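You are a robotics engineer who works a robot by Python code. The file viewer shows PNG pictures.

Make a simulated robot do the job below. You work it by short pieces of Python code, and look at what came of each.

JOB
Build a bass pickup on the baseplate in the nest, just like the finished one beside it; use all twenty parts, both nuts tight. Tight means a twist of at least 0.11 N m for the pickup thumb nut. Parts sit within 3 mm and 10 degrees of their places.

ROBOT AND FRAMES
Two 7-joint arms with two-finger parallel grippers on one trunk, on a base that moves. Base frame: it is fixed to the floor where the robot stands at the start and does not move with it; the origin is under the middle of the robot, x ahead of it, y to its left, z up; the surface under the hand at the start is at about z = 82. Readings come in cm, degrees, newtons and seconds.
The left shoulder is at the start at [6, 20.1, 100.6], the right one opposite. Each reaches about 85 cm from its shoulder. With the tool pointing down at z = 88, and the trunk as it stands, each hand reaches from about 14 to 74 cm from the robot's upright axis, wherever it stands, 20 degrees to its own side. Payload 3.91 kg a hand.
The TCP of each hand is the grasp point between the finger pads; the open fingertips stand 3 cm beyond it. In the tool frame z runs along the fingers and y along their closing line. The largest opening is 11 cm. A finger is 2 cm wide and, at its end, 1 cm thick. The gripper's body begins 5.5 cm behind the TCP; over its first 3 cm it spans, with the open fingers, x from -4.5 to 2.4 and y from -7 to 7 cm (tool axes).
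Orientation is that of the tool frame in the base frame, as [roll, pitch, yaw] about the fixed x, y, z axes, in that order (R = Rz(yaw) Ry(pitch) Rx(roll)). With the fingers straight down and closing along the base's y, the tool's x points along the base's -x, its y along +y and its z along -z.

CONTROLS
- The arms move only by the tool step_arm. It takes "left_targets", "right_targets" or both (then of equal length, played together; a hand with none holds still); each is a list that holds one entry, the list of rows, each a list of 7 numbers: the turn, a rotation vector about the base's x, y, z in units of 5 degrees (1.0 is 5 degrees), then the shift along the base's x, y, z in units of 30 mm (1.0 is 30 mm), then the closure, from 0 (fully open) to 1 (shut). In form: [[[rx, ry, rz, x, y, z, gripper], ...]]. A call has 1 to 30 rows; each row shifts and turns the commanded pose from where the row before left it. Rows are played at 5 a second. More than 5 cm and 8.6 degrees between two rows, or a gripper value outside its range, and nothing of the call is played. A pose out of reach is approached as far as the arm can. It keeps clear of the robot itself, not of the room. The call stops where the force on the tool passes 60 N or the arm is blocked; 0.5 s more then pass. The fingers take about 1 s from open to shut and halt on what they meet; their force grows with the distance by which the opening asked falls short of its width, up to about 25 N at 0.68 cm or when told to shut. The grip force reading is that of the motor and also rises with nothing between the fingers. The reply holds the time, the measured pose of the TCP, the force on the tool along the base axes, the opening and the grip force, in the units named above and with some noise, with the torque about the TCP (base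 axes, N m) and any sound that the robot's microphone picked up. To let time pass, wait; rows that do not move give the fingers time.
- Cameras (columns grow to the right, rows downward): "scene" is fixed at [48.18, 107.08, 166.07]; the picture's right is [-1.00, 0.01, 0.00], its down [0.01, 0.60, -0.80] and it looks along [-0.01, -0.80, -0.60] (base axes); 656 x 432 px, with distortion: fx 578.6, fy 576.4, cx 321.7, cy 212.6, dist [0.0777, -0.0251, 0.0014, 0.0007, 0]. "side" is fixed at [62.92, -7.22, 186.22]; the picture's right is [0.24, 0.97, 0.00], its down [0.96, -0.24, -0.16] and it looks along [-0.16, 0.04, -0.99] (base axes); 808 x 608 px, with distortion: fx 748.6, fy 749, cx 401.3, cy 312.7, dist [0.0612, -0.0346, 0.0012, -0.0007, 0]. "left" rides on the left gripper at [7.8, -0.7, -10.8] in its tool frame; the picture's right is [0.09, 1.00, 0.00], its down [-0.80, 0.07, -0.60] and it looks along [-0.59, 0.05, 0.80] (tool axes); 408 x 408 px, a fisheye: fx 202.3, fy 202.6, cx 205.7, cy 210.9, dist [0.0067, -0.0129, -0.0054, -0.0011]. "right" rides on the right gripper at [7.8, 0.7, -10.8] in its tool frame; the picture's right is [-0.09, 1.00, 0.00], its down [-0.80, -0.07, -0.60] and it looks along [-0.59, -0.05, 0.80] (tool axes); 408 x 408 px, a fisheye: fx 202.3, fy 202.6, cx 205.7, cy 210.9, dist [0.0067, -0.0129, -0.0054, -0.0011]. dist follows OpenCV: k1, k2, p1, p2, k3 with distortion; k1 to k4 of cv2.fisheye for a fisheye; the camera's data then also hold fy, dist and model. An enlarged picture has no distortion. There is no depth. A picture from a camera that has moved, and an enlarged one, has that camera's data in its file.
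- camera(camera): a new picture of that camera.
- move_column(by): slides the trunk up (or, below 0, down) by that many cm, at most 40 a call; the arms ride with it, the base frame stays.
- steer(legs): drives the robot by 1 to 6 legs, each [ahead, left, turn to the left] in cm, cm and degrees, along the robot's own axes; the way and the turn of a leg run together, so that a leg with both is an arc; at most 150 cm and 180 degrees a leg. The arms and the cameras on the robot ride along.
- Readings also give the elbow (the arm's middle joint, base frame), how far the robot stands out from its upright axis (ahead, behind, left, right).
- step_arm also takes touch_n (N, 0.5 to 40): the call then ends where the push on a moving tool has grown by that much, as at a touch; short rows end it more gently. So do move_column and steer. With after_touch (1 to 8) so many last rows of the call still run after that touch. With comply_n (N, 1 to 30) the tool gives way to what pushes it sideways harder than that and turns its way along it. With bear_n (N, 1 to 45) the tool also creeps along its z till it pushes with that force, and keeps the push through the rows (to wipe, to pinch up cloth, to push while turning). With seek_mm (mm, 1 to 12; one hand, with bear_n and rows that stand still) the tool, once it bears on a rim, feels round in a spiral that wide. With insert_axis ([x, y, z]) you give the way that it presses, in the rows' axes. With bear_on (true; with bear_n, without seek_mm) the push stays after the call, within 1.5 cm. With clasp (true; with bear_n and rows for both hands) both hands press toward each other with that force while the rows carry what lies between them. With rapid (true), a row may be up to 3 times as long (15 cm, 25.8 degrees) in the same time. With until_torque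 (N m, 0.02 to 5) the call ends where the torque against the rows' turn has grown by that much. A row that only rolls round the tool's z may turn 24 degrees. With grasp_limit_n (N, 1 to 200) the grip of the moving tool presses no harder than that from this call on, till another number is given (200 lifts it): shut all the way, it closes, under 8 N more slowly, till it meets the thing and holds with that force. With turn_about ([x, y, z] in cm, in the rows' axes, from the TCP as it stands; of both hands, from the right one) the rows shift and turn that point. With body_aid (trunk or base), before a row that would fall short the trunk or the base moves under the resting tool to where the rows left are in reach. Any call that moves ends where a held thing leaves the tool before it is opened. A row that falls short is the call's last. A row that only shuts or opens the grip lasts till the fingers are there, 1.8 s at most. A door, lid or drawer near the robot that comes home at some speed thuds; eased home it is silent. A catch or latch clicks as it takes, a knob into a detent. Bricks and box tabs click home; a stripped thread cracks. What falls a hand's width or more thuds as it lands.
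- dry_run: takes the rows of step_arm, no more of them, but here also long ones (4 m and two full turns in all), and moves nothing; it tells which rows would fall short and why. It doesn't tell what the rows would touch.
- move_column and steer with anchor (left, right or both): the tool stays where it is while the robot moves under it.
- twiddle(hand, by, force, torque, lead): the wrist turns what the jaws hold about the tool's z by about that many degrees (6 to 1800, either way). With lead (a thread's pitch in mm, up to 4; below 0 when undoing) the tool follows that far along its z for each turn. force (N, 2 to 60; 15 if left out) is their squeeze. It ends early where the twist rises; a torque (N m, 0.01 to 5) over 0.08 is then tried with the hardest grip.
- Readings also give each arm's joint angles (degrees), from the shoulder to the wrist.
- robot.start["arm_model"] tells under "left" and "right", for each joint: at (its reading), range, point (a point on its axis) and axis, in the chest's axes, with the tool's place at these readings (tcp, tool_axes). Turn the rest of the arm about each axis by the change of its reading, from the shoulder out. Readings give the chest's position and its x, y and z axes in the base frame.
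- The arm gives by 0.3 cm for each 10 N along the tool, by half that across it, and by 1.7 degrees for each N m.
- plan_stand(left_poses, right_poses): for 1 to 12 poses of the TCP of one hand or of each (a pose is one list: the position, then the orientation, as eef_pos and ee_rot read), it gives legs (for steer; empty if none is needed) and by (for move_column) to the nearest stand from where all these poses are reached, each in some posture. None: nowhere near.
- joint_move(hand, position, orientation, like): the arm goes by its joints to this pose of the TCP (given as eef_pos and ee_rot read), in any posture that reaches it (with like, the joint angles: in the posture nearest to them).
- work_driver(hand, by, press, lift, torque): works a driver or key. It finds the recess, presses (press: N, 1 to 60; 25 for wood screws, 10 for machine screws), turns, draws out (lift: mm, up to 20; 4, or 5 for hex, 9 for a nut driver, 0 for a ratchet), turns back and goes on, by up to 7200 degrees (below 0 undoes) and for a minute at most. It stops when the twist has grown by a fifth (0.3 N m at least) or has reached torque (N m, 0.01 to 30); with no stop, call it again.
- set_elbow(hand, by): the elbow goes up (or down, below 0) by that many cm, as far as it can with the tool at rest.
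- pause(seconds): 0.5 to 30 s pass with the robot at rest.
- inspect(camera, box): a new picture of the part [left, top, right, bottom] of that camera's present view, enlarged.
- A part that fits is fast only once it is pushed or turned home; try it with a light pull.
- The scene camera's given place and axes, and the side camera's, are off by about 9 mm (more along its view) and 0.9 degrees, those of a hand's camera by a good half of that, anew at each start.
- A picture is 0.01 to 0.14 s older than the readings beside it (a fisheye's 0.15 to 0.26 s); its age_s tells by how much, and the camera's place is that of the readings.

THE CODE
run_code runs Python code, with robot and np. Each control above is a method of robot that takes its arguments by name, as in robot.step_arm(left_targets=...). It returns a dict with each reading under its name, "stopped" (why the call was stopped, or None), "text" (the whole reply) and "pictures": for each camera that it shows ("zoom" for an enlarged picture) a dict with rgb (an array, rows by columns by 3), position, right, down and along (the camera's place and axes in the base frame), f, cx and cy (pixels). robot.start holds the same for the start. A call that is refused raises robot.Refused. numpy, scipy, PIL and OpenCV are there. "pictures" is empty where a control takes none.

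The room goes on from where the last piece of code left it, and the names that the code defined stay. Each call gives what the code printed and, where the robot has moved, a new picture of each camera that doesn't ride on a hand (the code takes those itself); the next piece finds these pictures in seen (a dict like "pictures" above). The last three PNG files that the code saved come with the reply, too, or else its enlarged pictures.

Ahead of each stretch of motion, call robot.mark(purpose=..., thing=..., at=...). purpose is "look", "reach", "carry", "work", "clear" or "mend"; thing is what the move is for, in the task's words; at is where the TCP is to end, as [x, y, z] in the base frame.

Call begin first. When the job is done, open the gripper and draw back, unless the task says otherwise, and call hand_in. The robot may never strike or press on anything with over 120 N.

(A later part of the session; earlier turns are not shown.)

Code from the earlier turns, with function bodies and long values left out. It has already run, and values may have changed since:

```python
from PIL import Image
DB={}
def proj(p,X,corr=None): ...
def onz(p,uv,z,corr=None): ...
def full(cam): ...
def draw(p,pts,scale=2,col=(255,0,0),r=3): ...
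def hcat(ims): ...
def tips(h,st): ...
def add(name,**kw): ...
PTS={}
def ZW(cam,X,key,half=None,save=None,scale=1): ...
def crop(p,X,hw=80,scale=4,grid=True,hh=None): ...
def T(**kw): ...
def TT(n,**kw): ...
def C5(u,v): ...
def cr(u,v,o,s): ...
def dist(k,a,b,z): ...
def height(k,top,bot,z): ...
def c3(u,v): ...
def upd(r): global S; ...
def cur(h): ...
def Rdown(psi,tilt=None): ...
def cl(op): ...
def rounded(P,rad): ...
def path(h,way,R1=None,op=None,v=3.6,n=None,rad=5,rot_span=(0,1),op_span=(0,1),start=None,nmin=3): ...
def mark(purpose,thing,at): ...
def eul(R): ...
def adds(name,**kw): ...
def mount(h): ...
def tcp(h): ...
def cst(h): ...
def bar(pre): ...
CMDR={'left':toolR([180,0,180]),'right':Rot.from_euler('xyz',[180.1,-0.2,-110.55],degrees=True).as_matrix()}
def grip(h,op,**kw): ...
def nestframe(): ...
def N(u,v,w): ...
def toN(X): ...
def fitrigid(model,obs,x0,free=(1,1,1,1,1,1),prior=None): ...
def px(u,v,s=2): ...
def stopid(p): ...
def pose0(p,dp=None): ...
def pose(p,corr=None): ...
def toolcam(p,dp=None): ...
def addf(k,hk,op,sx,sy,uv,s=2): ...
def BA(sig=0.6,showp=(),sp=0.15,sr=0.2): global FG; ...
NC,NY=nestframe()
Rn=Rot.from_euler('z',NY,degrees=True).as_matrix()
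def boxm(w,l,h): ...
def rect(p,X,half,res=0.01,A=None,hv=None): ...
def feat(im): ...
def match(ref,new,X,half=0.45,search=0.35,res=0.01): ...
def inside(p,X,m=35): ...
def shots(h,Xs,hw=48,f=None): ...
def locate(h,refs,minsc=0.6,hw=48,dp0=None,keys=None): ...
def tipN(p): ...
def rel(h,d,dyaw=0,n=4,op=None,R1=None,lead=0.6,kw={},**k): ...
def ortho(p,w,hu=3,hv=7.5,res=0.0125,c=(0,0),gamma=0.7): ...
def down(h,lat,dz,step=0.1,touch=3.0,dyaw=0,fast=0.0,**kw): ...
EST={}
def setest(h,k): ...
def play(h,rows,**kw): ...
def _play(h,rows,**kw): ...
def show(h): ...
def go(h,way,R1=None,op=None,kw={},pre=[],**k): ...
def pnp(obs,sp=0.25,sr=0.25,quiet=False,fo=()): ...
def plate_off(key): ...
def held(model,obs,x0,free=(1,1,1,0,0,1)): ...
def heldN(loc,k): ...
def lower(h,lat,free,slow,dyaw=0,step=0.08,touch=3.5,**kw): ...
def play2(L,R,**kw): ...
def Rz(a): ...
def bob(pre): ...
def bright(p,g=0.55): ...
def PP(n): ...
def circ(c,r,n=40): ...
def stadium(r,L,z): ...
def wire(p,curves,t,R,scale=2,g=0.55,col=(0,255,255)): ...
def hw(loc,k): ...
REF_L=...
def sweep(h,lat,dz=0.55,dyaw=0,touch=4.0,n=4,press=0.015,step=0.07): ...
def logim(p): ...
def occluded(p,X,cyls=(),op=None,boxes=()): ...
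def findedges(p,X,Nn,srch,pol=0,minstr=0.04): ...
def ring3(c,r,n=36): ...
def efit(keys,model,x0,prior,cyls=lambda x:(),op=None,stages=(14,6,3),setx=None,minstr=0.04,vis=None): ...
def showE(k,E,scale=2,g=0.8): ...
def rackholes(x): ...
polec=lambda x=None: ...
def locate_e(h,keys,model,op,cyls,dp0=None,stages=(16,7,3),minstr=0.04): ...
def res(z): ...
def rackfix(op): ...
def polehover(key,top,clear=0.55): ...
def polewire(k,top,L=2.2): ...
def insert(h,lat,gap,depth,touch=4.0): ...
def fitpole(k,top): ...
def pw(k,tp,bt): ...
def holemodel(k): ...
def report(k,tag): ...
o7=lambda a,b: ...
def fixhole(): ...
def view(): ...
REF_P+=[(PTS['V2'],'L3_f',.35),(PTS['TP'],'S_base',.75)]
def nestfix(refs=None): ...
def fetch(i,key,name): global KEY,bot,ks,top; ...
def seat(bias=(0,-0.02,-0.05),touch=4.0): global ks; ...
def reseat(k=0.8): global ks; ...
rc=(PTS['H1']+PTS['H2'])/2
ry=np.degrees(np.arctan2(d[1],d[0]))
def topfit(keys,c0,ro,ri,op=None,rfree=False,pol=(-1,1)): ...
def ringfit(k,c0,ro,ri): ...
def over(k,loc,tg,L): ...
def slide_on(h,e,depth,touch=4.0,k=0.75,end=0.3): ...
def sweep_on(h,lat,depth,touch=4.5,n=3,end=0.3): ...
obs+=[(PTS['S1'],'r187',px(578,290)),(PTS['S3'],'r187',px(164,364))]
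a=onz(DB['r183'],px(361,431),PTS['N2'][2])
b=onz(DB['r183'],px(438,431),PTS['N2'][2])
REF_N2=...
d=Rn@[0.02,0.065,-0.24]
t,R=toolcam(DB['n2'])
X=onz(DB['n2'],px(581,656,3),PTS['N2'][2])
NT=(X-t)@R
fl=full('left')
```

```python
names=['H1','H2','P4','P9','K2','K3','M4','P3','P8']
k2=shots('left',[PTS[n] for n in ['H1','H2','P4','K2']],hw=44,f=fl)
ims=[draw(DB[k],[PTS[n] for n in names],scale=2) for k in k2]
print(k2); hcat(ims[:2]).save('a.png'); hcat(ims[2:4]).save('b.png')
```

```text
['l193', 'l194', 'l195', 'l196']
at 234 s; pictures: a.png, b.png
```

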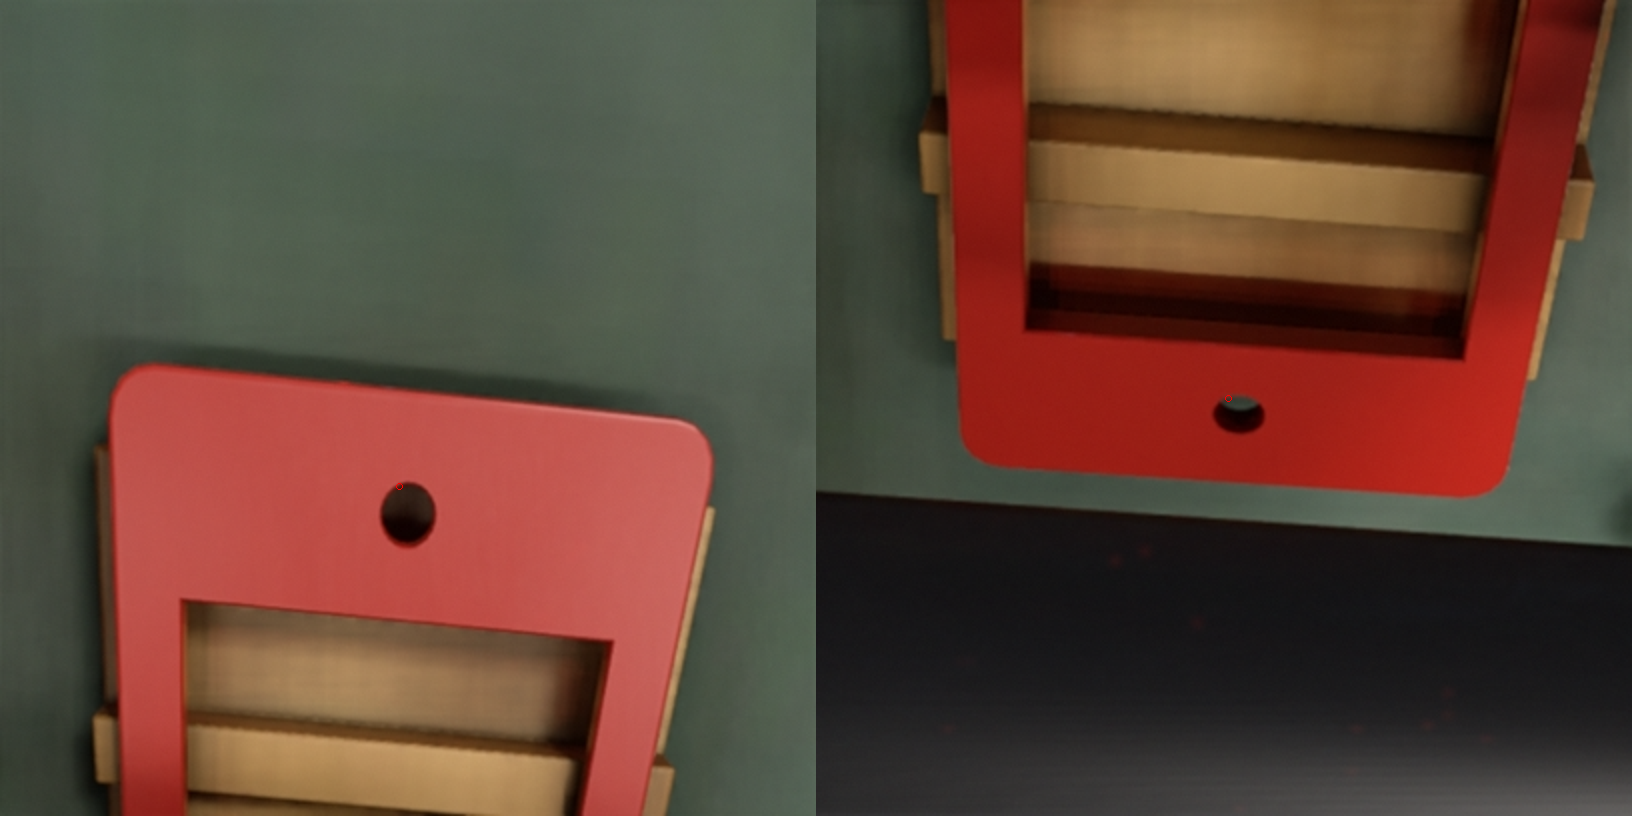

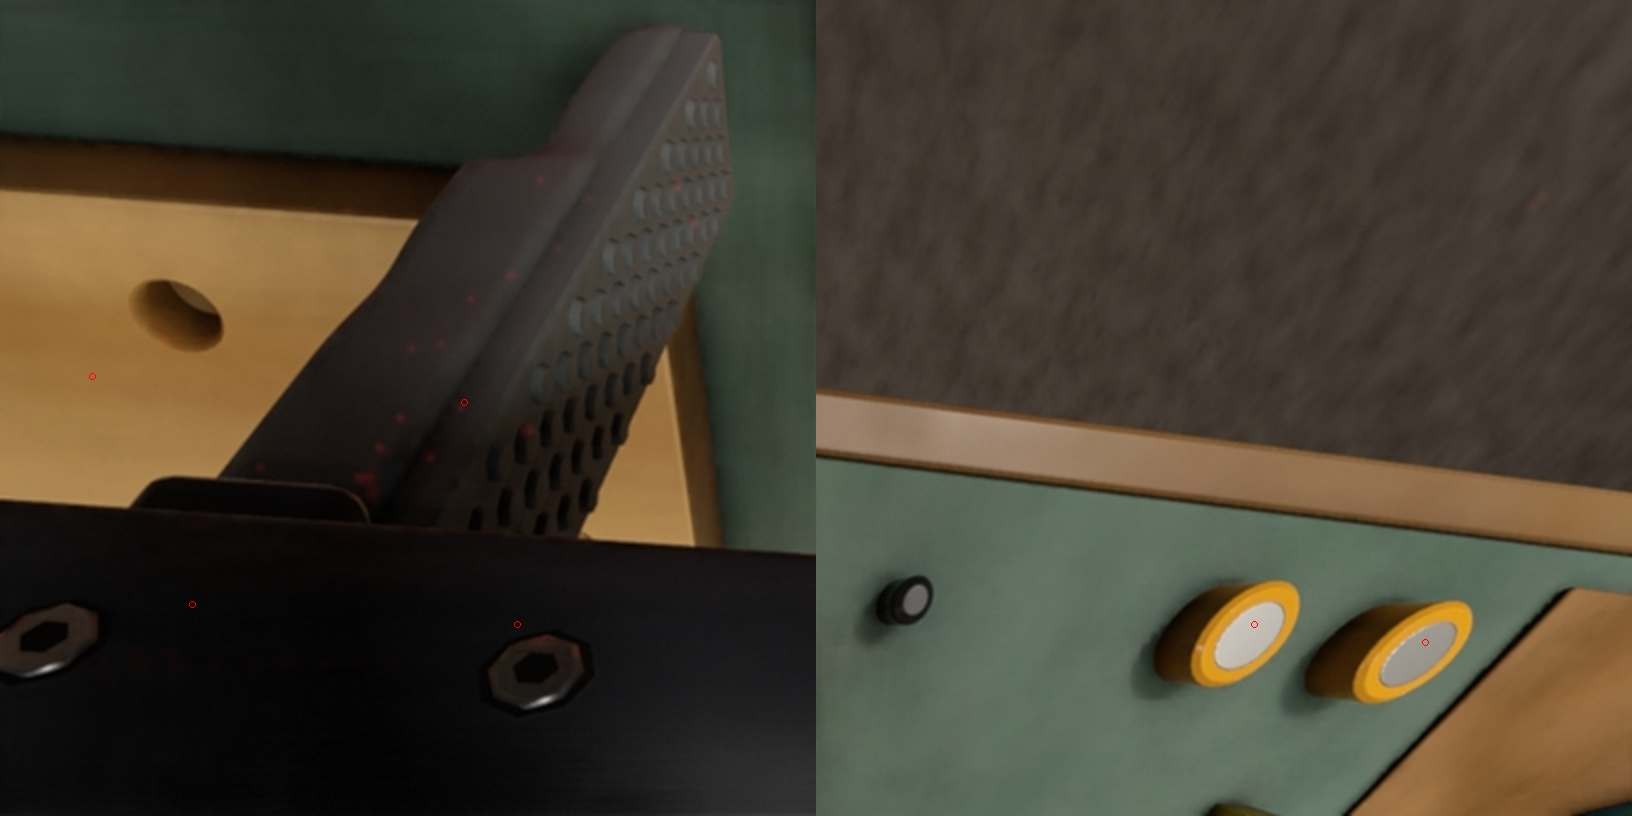

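```python
k5=shots('left',[PTS['M4']],hw=44,f=fl)
draw(DB[k5[0]],[PTS['M%d'%i] for i in range(5)],scale=2).save('a.png')
obs=[(PTS['H1'],'l193',px(408,514)),(PTS['H2'],'l194',px(1239-816,414)),(PTS['K2'],'l196',px(1249-816,636)),(PTS['K3'],'l196',px(1418-816,652))]
pnp(obs)
t,R=toolcam(DB['l193']); print(t,eul(R),EST['left'])
Rr=Rz(ry) if Rz(ry).shape==(3,3) else None
for k,uv in [('l193',(180,599)),('l193',(614,641)),('l194',(1025-816,330)),('l194',(1465-816,360)),('l193',(408,514)),('l194',(1239-816,414))]:
    X=onz(DB[k],px(*uv),rc[2]); print(((X-rc)@Rr).round(3),((X-t)@R).round(3))
```

```text
pnp n 4 err [0.2 0.1 0.7 0.3] dp [-0.02  0.12 -0.05] [-0.21 -0.12  0.06]
[49.01371432 27.42601636 88.50141164] [-1.79849583e+02 -7.68674062e-02 -1.76730123e+02] [48.93534434 27.50559514 88.52414274]
[-5.261 -2.443  0.   ] [ 5.312 -2.381  4.591]
[-5.259  2.438  0.   ] [5.342 2.5   4.578]
[ 5.257 -2.415  0.   ] [-5.205 -2.285  4.576]
[5.248 2.447 0.   ] [-5.165  2.577  4.564]
[-6.273e+00 -2.000e-03  0.000e+00] [6.341 0.054 4.586]
[6.27e+00 3.00e-03 0.00e+00] [-6.202  0.139  4.569]
at 234 s; pictures: a.png
```

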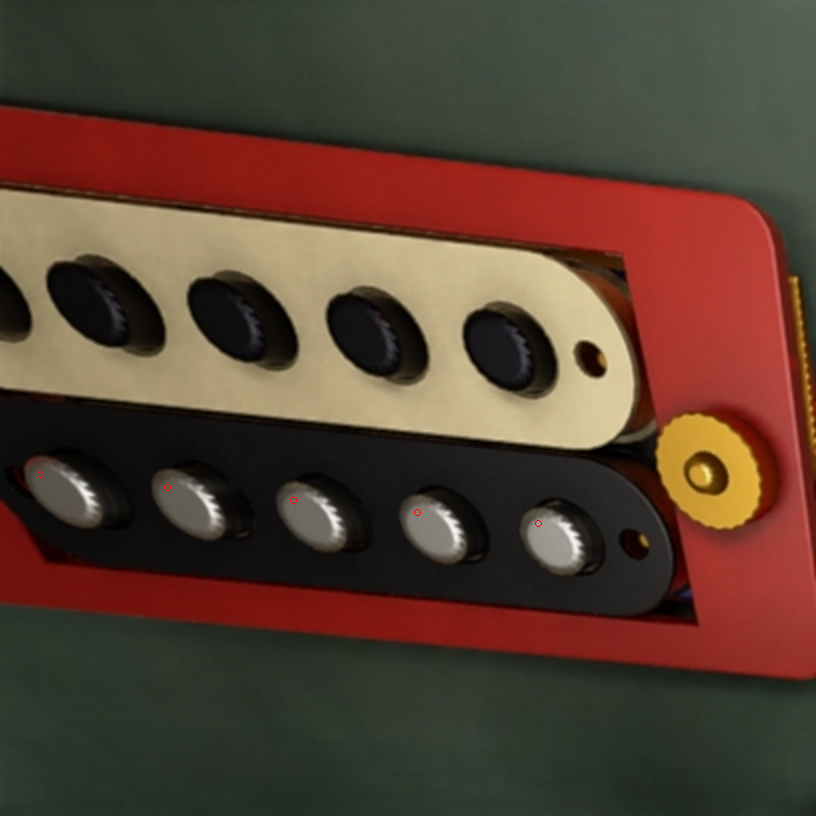

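```python
obs+=[(PTS['M%d'%i],k5[0],px(*uv)) for i,uv in enumerate([(56,493),(183,504),(307,517),(430,529),(551,541)])]
pnp(obs)
t,R=toolcam(DB['l193']); print(t,eul(R),(rc-t)@R)
setest('left','l193'); print(EST['left'])
REF_RG=[(PTS['H1'],'l193',0.45),(PTS['H2'],'l194',0.45),(PTS['K2'],'l196',0.9),(PTS['M4'],k5[0],0.45),(PTS['M1'],k5[0],0.45)]
tgL=rc+[0,0,-0.68+3]
dy=ry-(eul(R)[2]+180); print('dyaw',dy)
R1=Rz(dy*0.8)@CMDR['left']
L=path('left',[np.r_[tgL[:2],tgL[2]+0.9],tgL],R1,7.3,start=(EST['left'],CMDR['left']),n=6,rad=0.8,rot_span=(0,0.6))
wait=N(-1.0,-17,9.0); e=EST['right']
Rr_=path('right',[e+[0,0,5.2],wait],start=(e,CMDR['right']),rad=4)
print(len(L),len(Rr_))
```

```text
pnp n 9 err [0.7 0.8 0.8 0.6 0.3 0.6 0.6 0.2 0.2] dp [0.14 0.03 0.03] [-0.21 -0.17  0.01]
[49.02358694 27.42176969 88.46322734] [-1.79998131e+02  2.73175212e-02 -1.76648157e+02] [0.08535473 0.08898943 4.53904151]
[49.02502055 27.42175562 88.46322768]
dyaw 0.28857481551852393
6 11
at 234 s; pictures: none, as the robot has not moved
```

```python
mark('reach','ring',tgL)
r=play2(L,Rr_)
ks=locate('left',REF_RG)
t,R=toolcam(DB[ks[0]]); print(t,eul(R),(rc-t)@R)
```

```text
left t 236.7 pos [48.99, 27.58, 86.31] rot [-179.9, -0.3, -176.6] F [0.1, -0.3, 1.2] Tq [0.01, 0.02, 0.01] open 7.33 gf 0.0 |  []
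right t 236.7 pos [51.8, -29.0, 92.35] rot [-179.8, 0.2, -86.3] F [0.0, 0.4, 0.9] Tq [-0.04, -0.01, -0.01] open 1.37 gf 14.0 |  []
pnp n 4 err [0.1 0.1 0.  0.1] dp [0.09 0.04 0.04] [-0.06 -0.12 -0.06]
scores [0.98, 0, 0.97, 0.93, 0.96]
[48.92730093 27.49834748 86.32338673] [ 1.79990161e+02 -9.87197949e-03 -1.76642893e+02] [-0.0088674   0.00635221  2.39924362]
at 237 s; pictures: scene, side, 718_zoom.png, 719_zoom.png, 720_zoom.png
```

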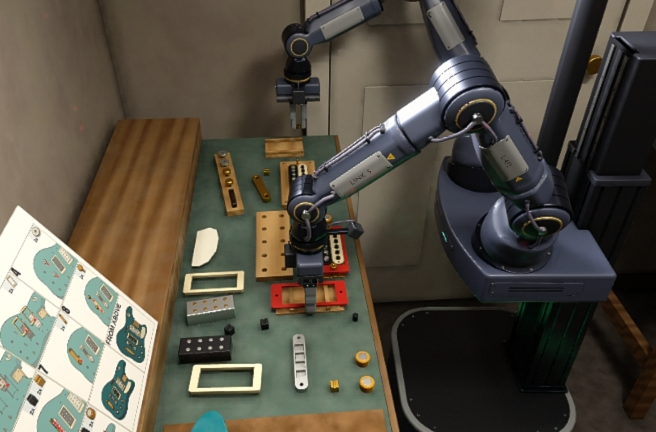

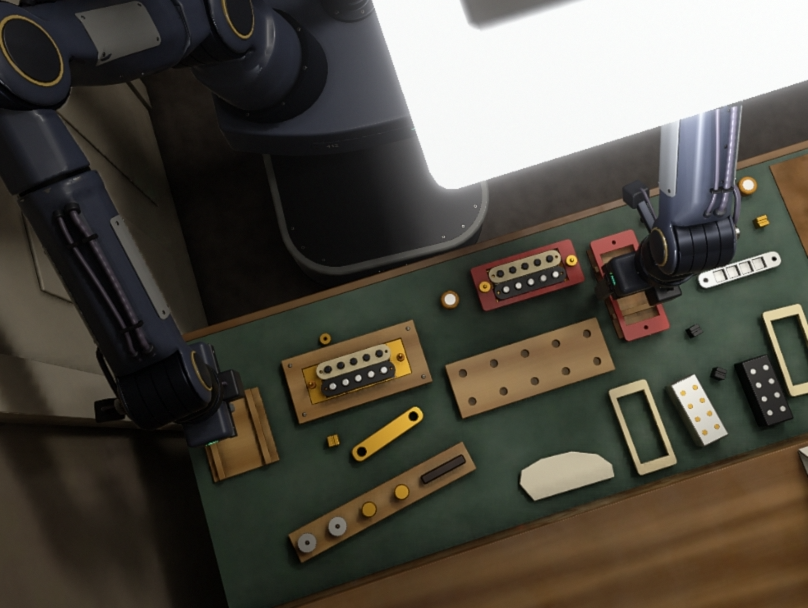

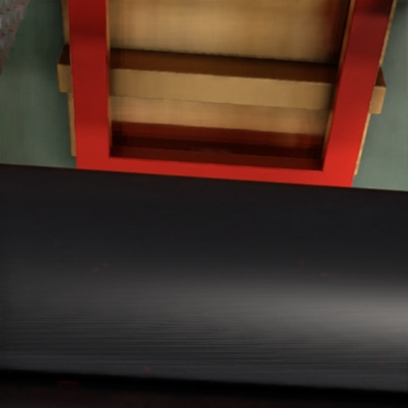

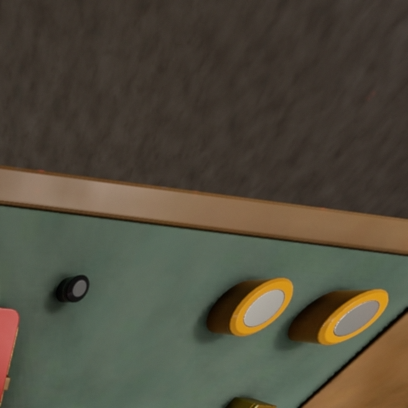

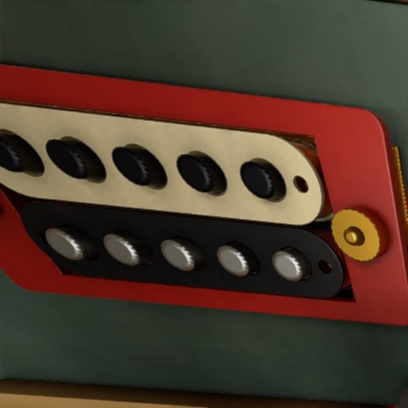

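```python
setest('left',ks[0])
r=grip('left',0,grasp_limit_n=20)
ks=locate('left',REF_RG[2:]+[(PTS['M2'],k5[0],0.45),(PTS['K3'],'l196',0.9)])
kr=shots('left',[PTS['H1'],rc+Rz(ry)@[5.2,0,0]],hw=44)
print(ks,kr)
W=[rc+Rz(ry)@[a*5.26,b*2.435,0] for a in(-1,1) for b in(-1,1)]
hcat([draw(DB[k],W+[PTS['H1']],scale=2) for k in kr]).save('a.png')
ZW('side',rc,'sring2'); draw(DB['sring2'],W+[PTS['H1'],PTS['H2']],scale=2).save('b.png')
ZW('side',NC,'sideX'); print(plate_off('sideX'))
```

```text
left t 237.7 pos [48.98, 27.57, 86.34] rot [-179.9, -0.4, -176.6] F [-0.25, 0.03, 0.47] Tq [-0.06, -0.05, 0.01] open 6.3 gf 18.3 |  []
pnp n 5 err [0.  0.2 0.1 0.  0. ] dp [0.1  0.03 0.03] [-0.07 -0.12 -0.06]
scores [0.97, 0.94, 0.97, 0.97, 0.96]
['l202', 'l203', 'l204'] ['l205', 'l206']
[[ 0.021  0.018  0.977]
 [ 0.042  0.031  0.956]
 [-0.01   0.008  0.606]
 [ 0.015  0.004  0.667]
 [ 0.004  0.041  0.653]
 [ 0.025  0.021  0.716]]
at 238 s; pictures: scene, side, a.png, b.png
```

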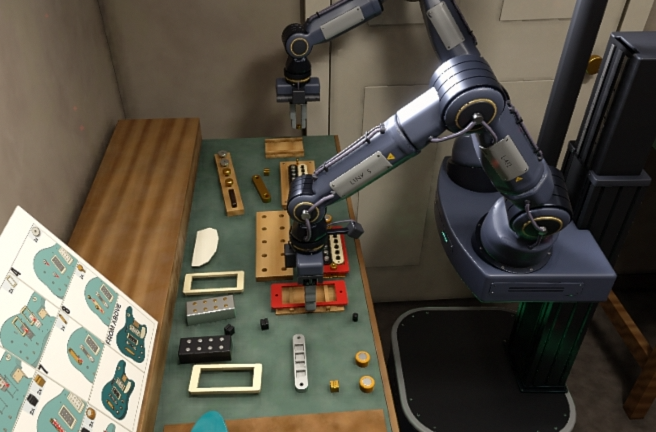

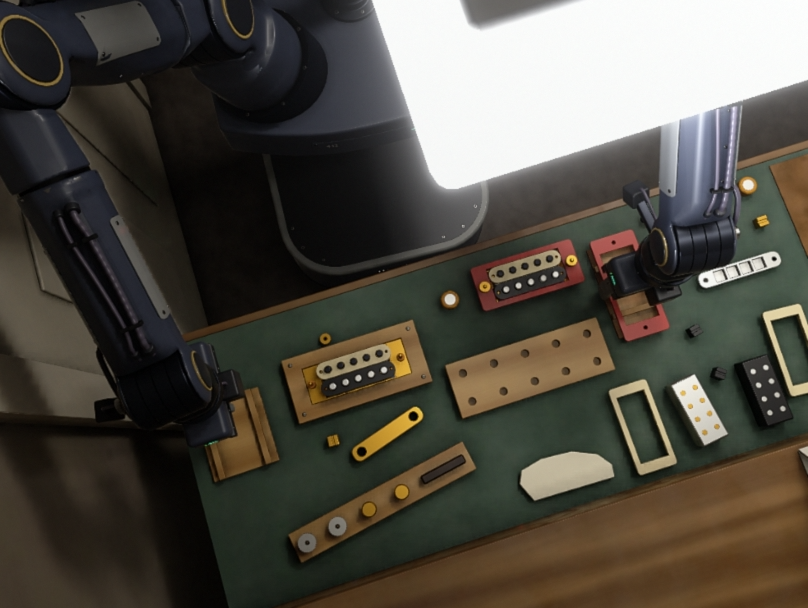

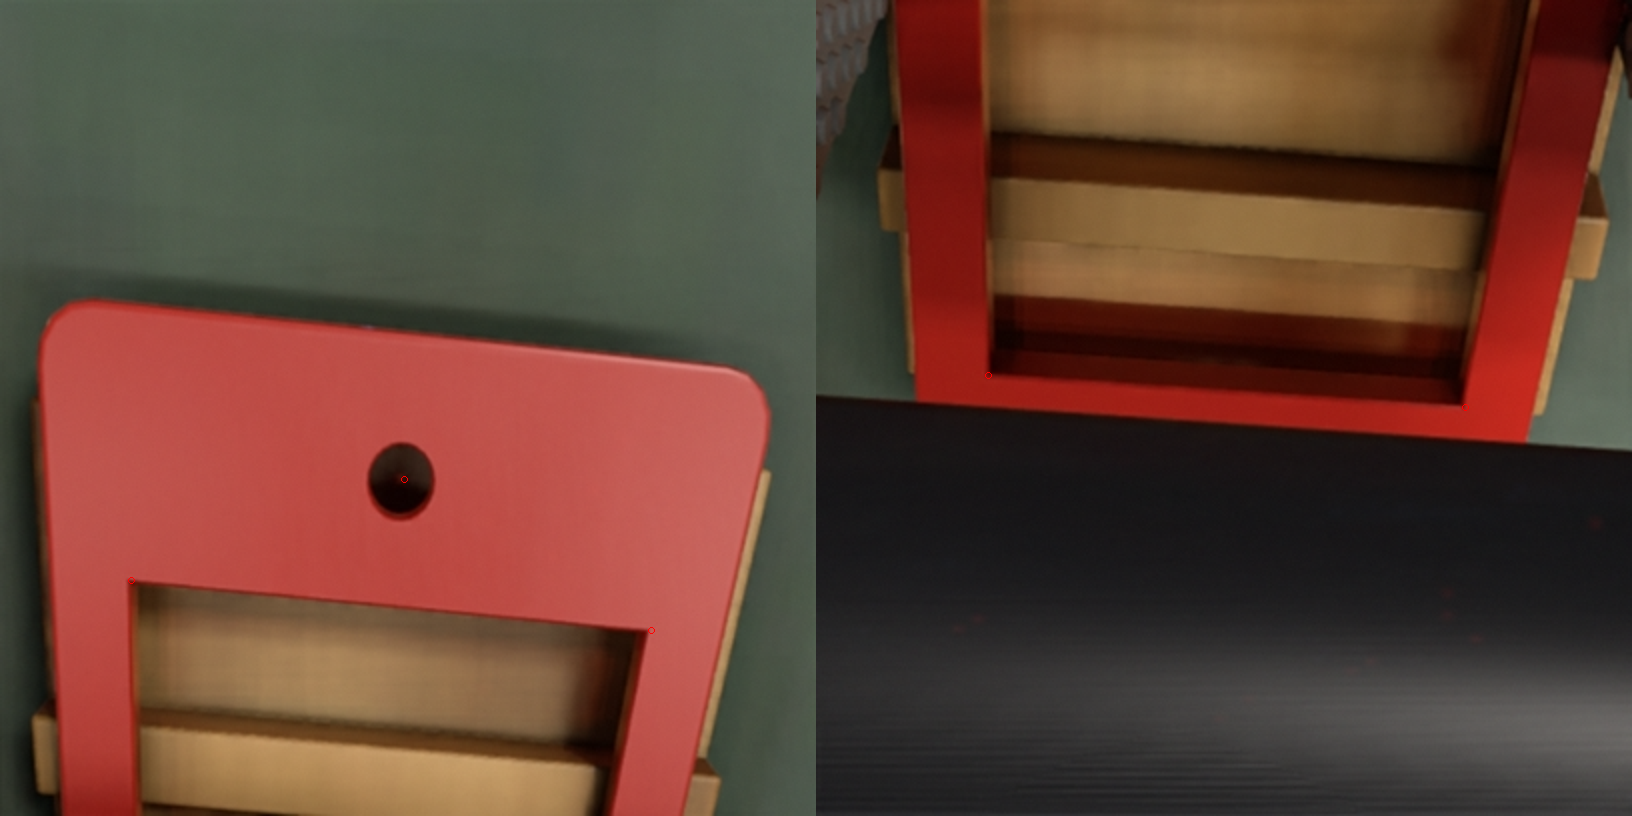

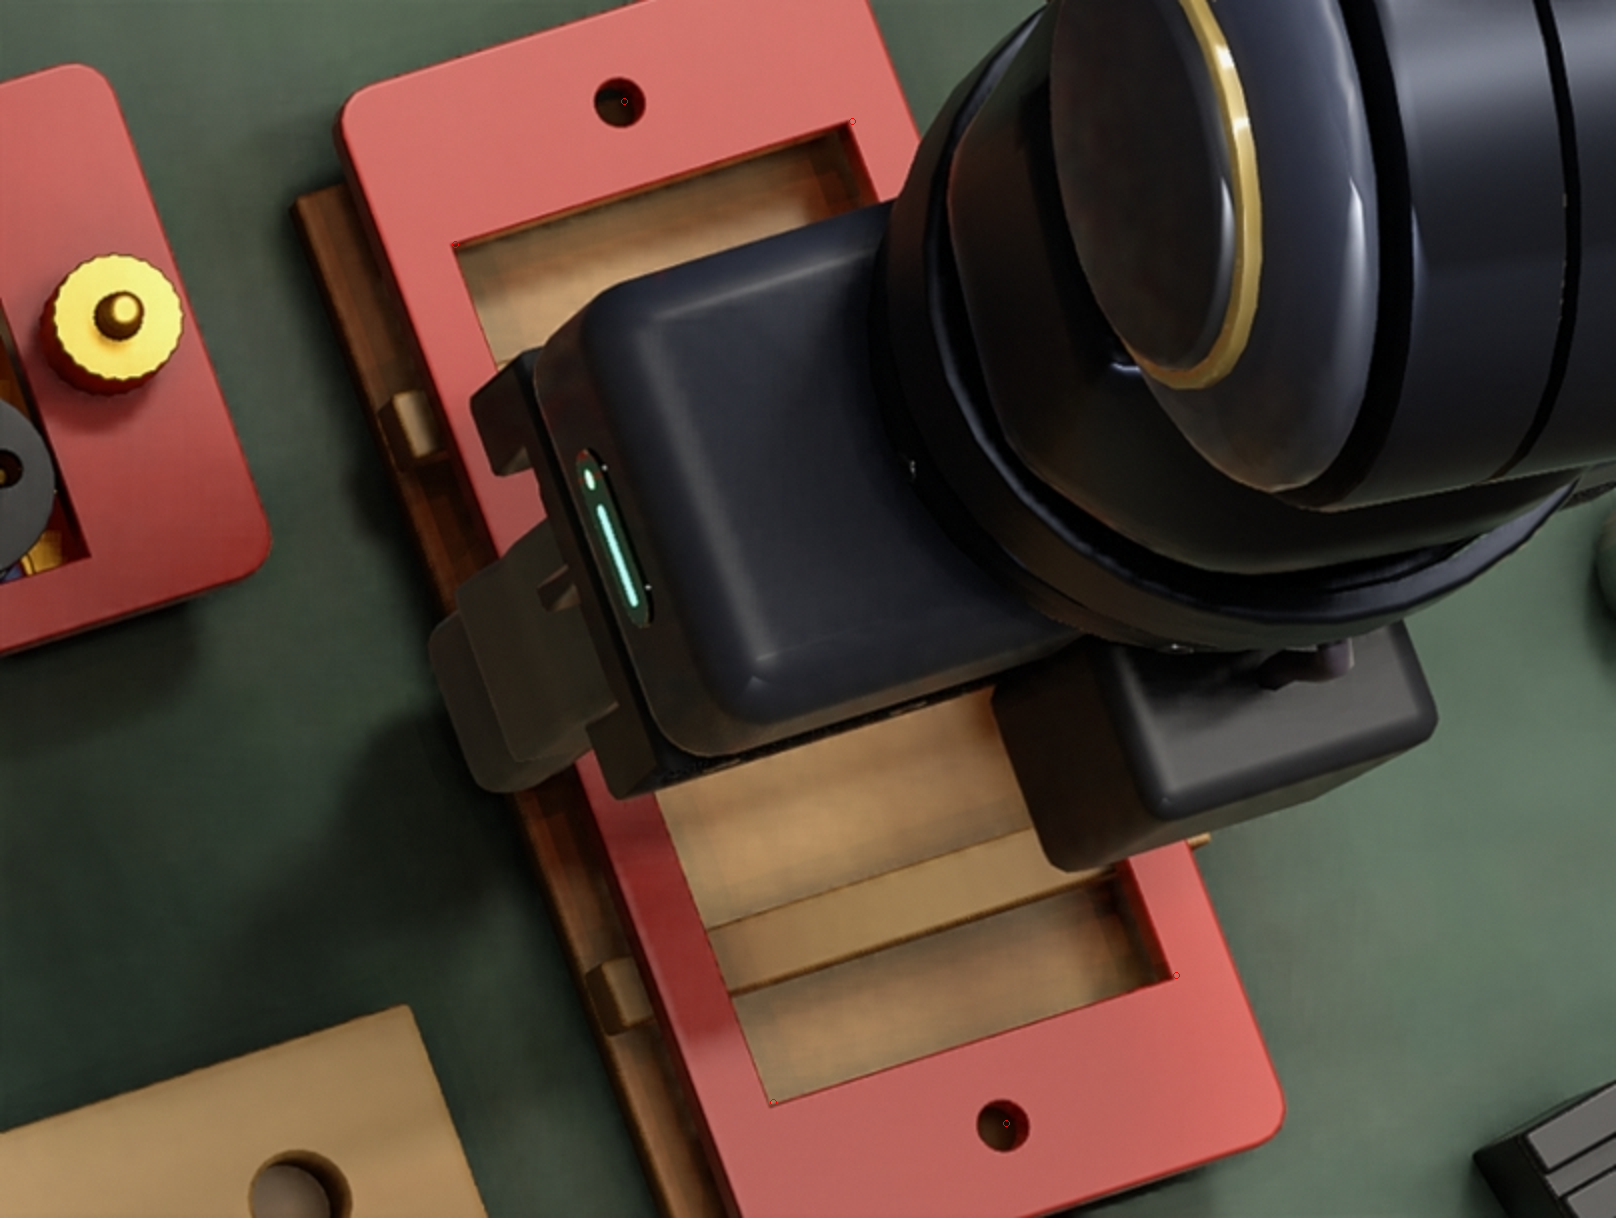

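```python
t,R=toolcam(DB['l205'])
P=np.array([(onz(DB[k],px(*uv),rc[2])-t)@R for k,uv in [('l205',(401,481)),('l205',(130,581)),('l205',(648,630)),('l206',(173,375)),('l206',(647,406))]]); print(P.round(3))
cen=P[1:].mean(0); ax=P[1:3].mean(0)-P[3:].mean(0); ax/=np.linalg.norm(ax); print(cen,ax,np.degrees(np.arctan2(ax[1],ax[0])))
HB=P[0].copy(); HA=HB-12.545*ax; print(HB,HA)
def ringoff(k):
    t,R=toolcam(DB[k]); a=(t+R@(HA+[0,0,.45])-STA)@Rn; b=(t+R@(HB+[0,0,.45])-STB)@Rn
    print('A',a.round(3),'B',b.round(3),'mean',((a+b)/2).round(3),'yaw',round(np.degrees(-(b[0]-a[0])/12.55),2)); return (a+b)/2,np.degrees(-(b[0]-a[0])/12.55)
STA=PTS['stA']+Rn@[0.022,0.018,0]; STB=PTS['stB']+Rn@[0.043,0.031,0]; STA[2]=STB[2]=N(0,0,2.8)[2]
setest('left','l205')
axw=R@ax; yaw_now=np.degrees(np.arctan2(axw[1],axw[0]))%360; d=STB-STA; yaw_t=np.degrees(np.arctan2(d[1],d[0])); print(yaw_now,yaw_t)
R1=Rz(yaw_t-yaw_now)@CMDR['left']; Ra=Rz(yaw_t-yaw_now)@R
tg=(STA+STB)/2+[0,0,0.6+0.45]-Ra@((HA+HB)/2); print(toN(tg))
e=EST['left']
mark('carry','ring',tg)
r=go('left',[e+[0,0,5.0],tg+[0,0,2.0],tg],R1,rad=2.8,v=3.4,rot_span=(0.15,0.85))
fl=full('left'); pose0(fl); draw(fl,[STA,STB],scale=3).save('a.png')
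print([(toN(a).round(2),b,c) for a,b,c in REF_P])
```

```text
[[ 6.238 -0.051  2.44 ]
 [ 5.22  -2.459  2.44 ]
 [ 5.25   2.388  2.438]
 [-5.279 -2.395  2.426]
 [-5.254  2.444  2.424]]
[-0.01582758 -0.00543883  2.43175693] [ 0.99998267 -0.0057419   0.00129944] -0.3289889813751635
[ 6.23776456 -0.05122149  2.43988742] [-6.30701804  0.0208107   2.42358597]
183.67318641356022 93.81911632222732
[0.04872392 0.05869275 6.28177289]
left t 242.8 pos [51.75, -11.78, 89.72] rot [179.9, -0.2, 93.7] F [-1.0, -0.7, -0.2] Tq [0.01, 0.04, 0.01] open 6.3 gf 18.9 |  []
[(array([-3.48,  8.48,  0.1 ]), 'L11_b', 0.45), (array([3.49, 8.46, 0.1 ]), 'L11_b', 0.45), (array([-8.76,  3.35, -0.59]), 'L11_b', 0.5), (array([-5.67, -2.86, -0.57]), 'L11_a', 0.5), (array([-4.27,  9.27,  0.  ]), 'L11_b', 0.4), (array([4.27, 9.27, 0.  ]), 'L11_b', 0.4), (array([-3.48, -8.48,  0.1 ]), 'l57a', 0.45), (array([-2.61, 11.64, -0.15]), 'L3_f', 0.35), (array([8.17, 5.52, 0.07]), 'S_base', 0.75)]
at 243 s; pictures: scene, side, a.png
```

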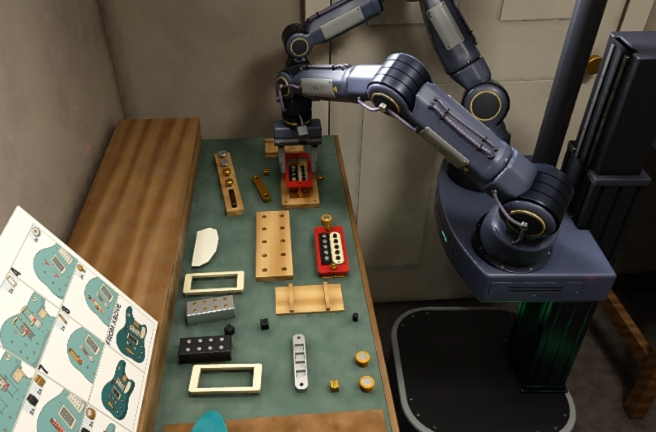

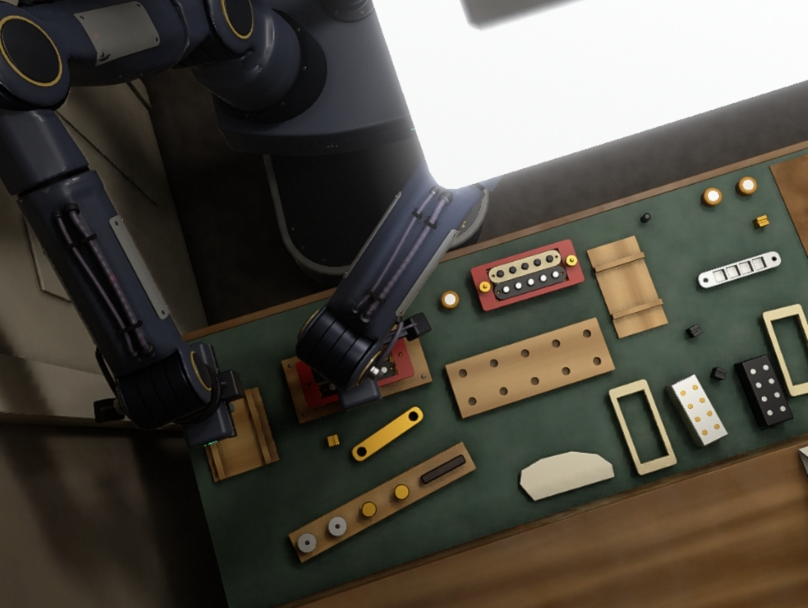

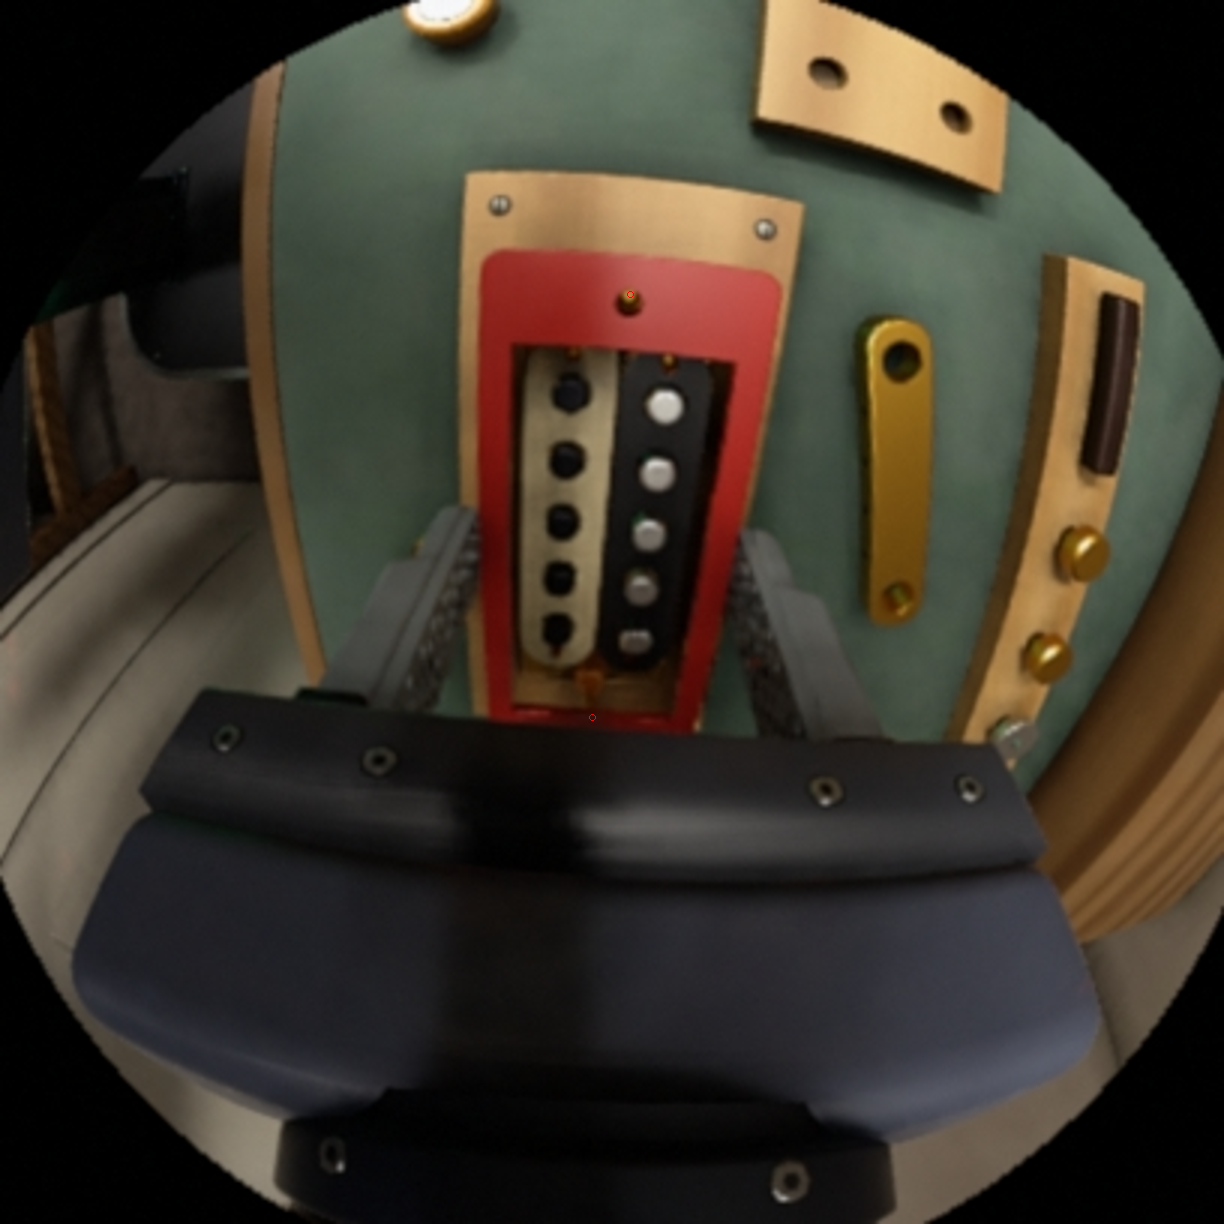

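```python
REF_G=[REF_P[i] for i in(0,1,4,5,8)]
ks=locate('left',REF_G)
ringoff(ks[0]); print(tipN(DB[ks[0]]))
ZW('left',STB,'lB'); ZW('left',N(0,-5.3,2.2),'lA')
t,R=toolcam(DB['lB'])
Wt=[t+R@p for p in P]
hcat([draw(DB['lB'],Wt+[STB],scale=2),draw(DB['lA'],Wt+[STA,STA-[0,0,1.68]]+[N(u,-3.58,2.31) for u in(-1.17,1.22)],scale=2)]).save('a.png')
ZW('scene',N(0,0,3),'scR'); draw(DB['scR'],[t+R@HA,t+R@HB,STA,STB],scale=2).save('b.png')
ZW('right',STA+[0,0,0.4],'rA'); draw(DB['rA'],[STA,t+R@HA],scale=2).save('c.png')
```

```text
pnp n 5 err [0.1 0.1 0.1 0.2 0.1] dp [ 0.02 -0.02  0.07] [0.01 0.02 0.13]
scores [0.95, 0.97, 0.99, 0.97, 0.74]
A [ 0.06  -0.083  0.676] B [ 0.014 -0.124  0.656] mean [ 0.037 -0.104  0.666] yaw 0.21
(array([ 0.08448566, -0.04169715,  3.34766889]), array([1.79870243e+02, 1.25816719e-02, 9.36994156e+01]))
at 243 s; pictures: a.png, b.png, c.png
```

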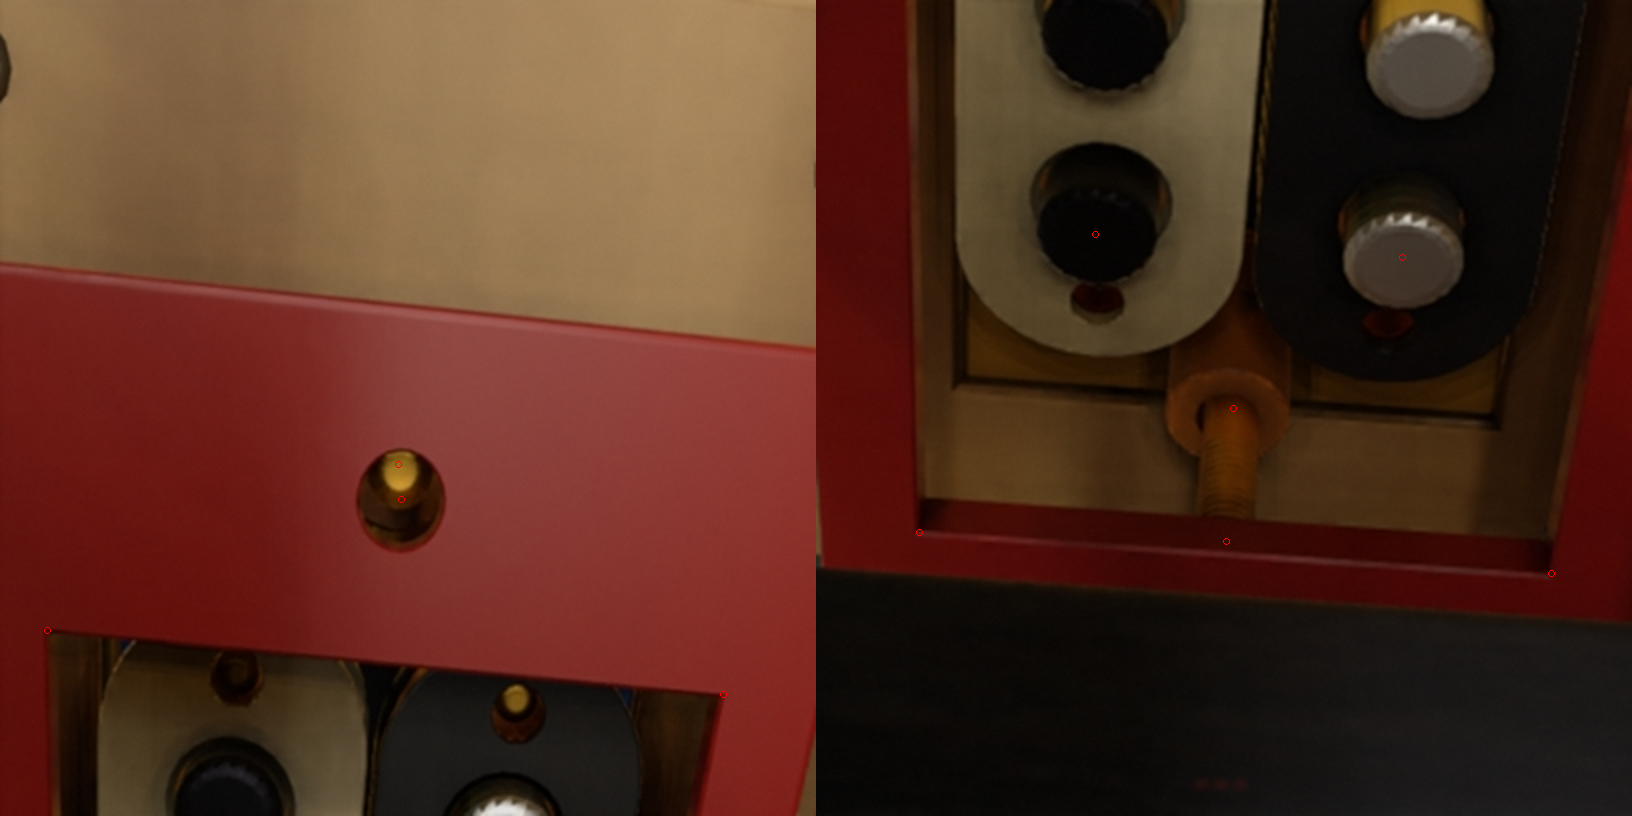

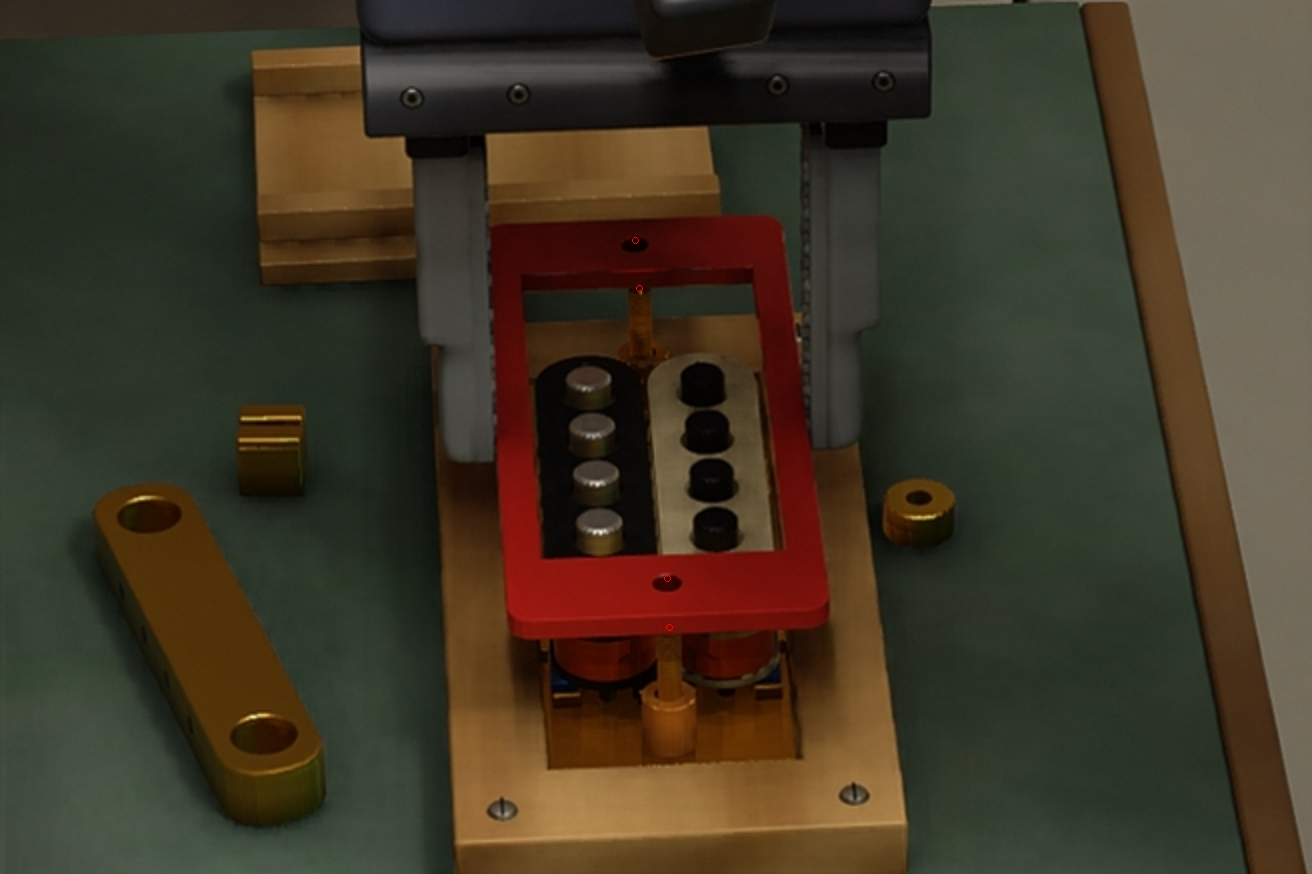

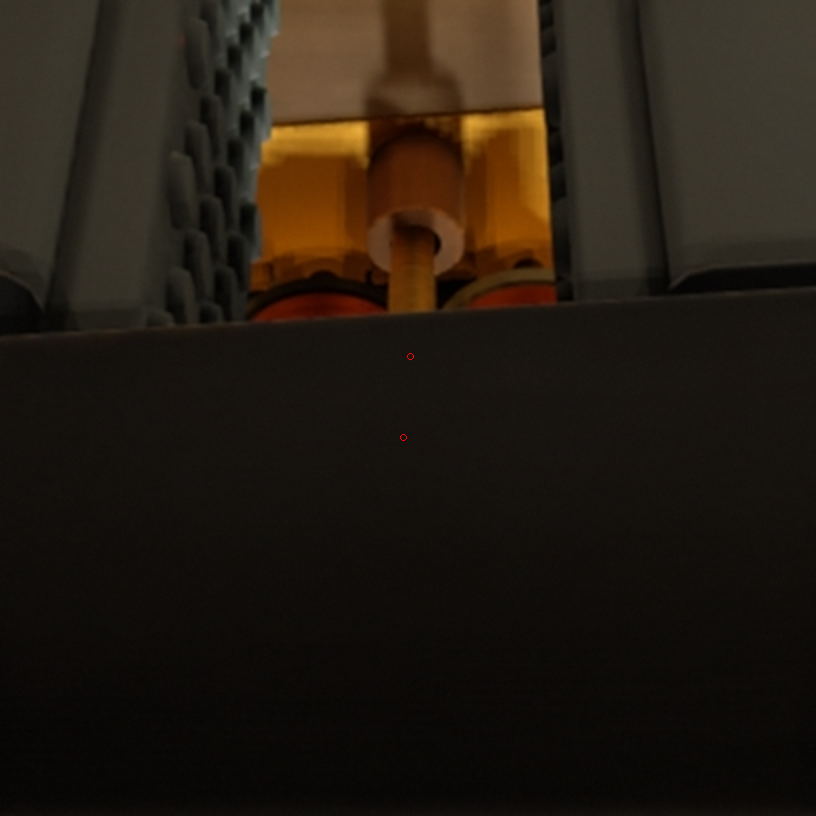

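```python
def ringfix(extra=[],fo=()):
    ks=locate('left',REF_G)
    return ks
obs=[]
for X,rk,half in REF_G:
    k=[k for k in ks if inside(DB[k],X)][0]; uv,sc=match(DB[rk],DB[k],X,half,0.12); obs.append((X,k,uv))
obs+=[(STB,'lB',px(400,470))]*2
obs+=[(STA-[0,0,0.55]+Rn@[0,0.0,0],'lA',None)][:0]
pnp(obs,fo=[(HA,'scR',px(634,245)),(HB,'scR',px(666,583))])
ringoff('lB'); print(tipN(DB['lB']))
t,R=toolcam(DB['lB'])
for w in (1.6,2.0,2.4): print(w,2*proj(DB['lA'],STA+[0,0,w-2.8]))
print(2*proj(DB['lB'],STB))
a=crop(DB['lA'],STA-[0,0,0.8],70,6); Image.fromarray(np.clip(np.array(a)*2.5,0,255).astype(np.uint8)).save('a.png')
crop(DB['scR'],STA+[0,0,.2],50,9).save('b.png')
print(proj(DB['scR'],t+R@HA),proj(DB['scR'],STA))
```

```text
pnp n 7 err [0.6 0.7 0.9 0.7 1.2 0.5 0.5 1.1 1.3] dp [-0.08 -0.22  0.1 ] [-0.05  0.06  0.04]
A [ 0.056 -0.059  0.612] B [ 0.005 -0.099  0.568] mean [ 0.03  -0.079  0.59 ] yaw 0.23
(array([ 0.07861021, -0.01727305,  3.27170138]), array([1.79678784e+02, 1.22600753e-01, 9.37240031e+01]))
1.6 [414.36263769 450.86605873]
2.0 [412.82894527 482.25322115]
2.4 [411.24511347 514.66649098]
[398.88986633 468.75572841]
crop origin 136 171 scale 6
crop origin 269 90 scale 9
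[317.65865025 121.72216156] [319.53978889 143.75654693]
at 243 s; pictures: a.png, b.png
```

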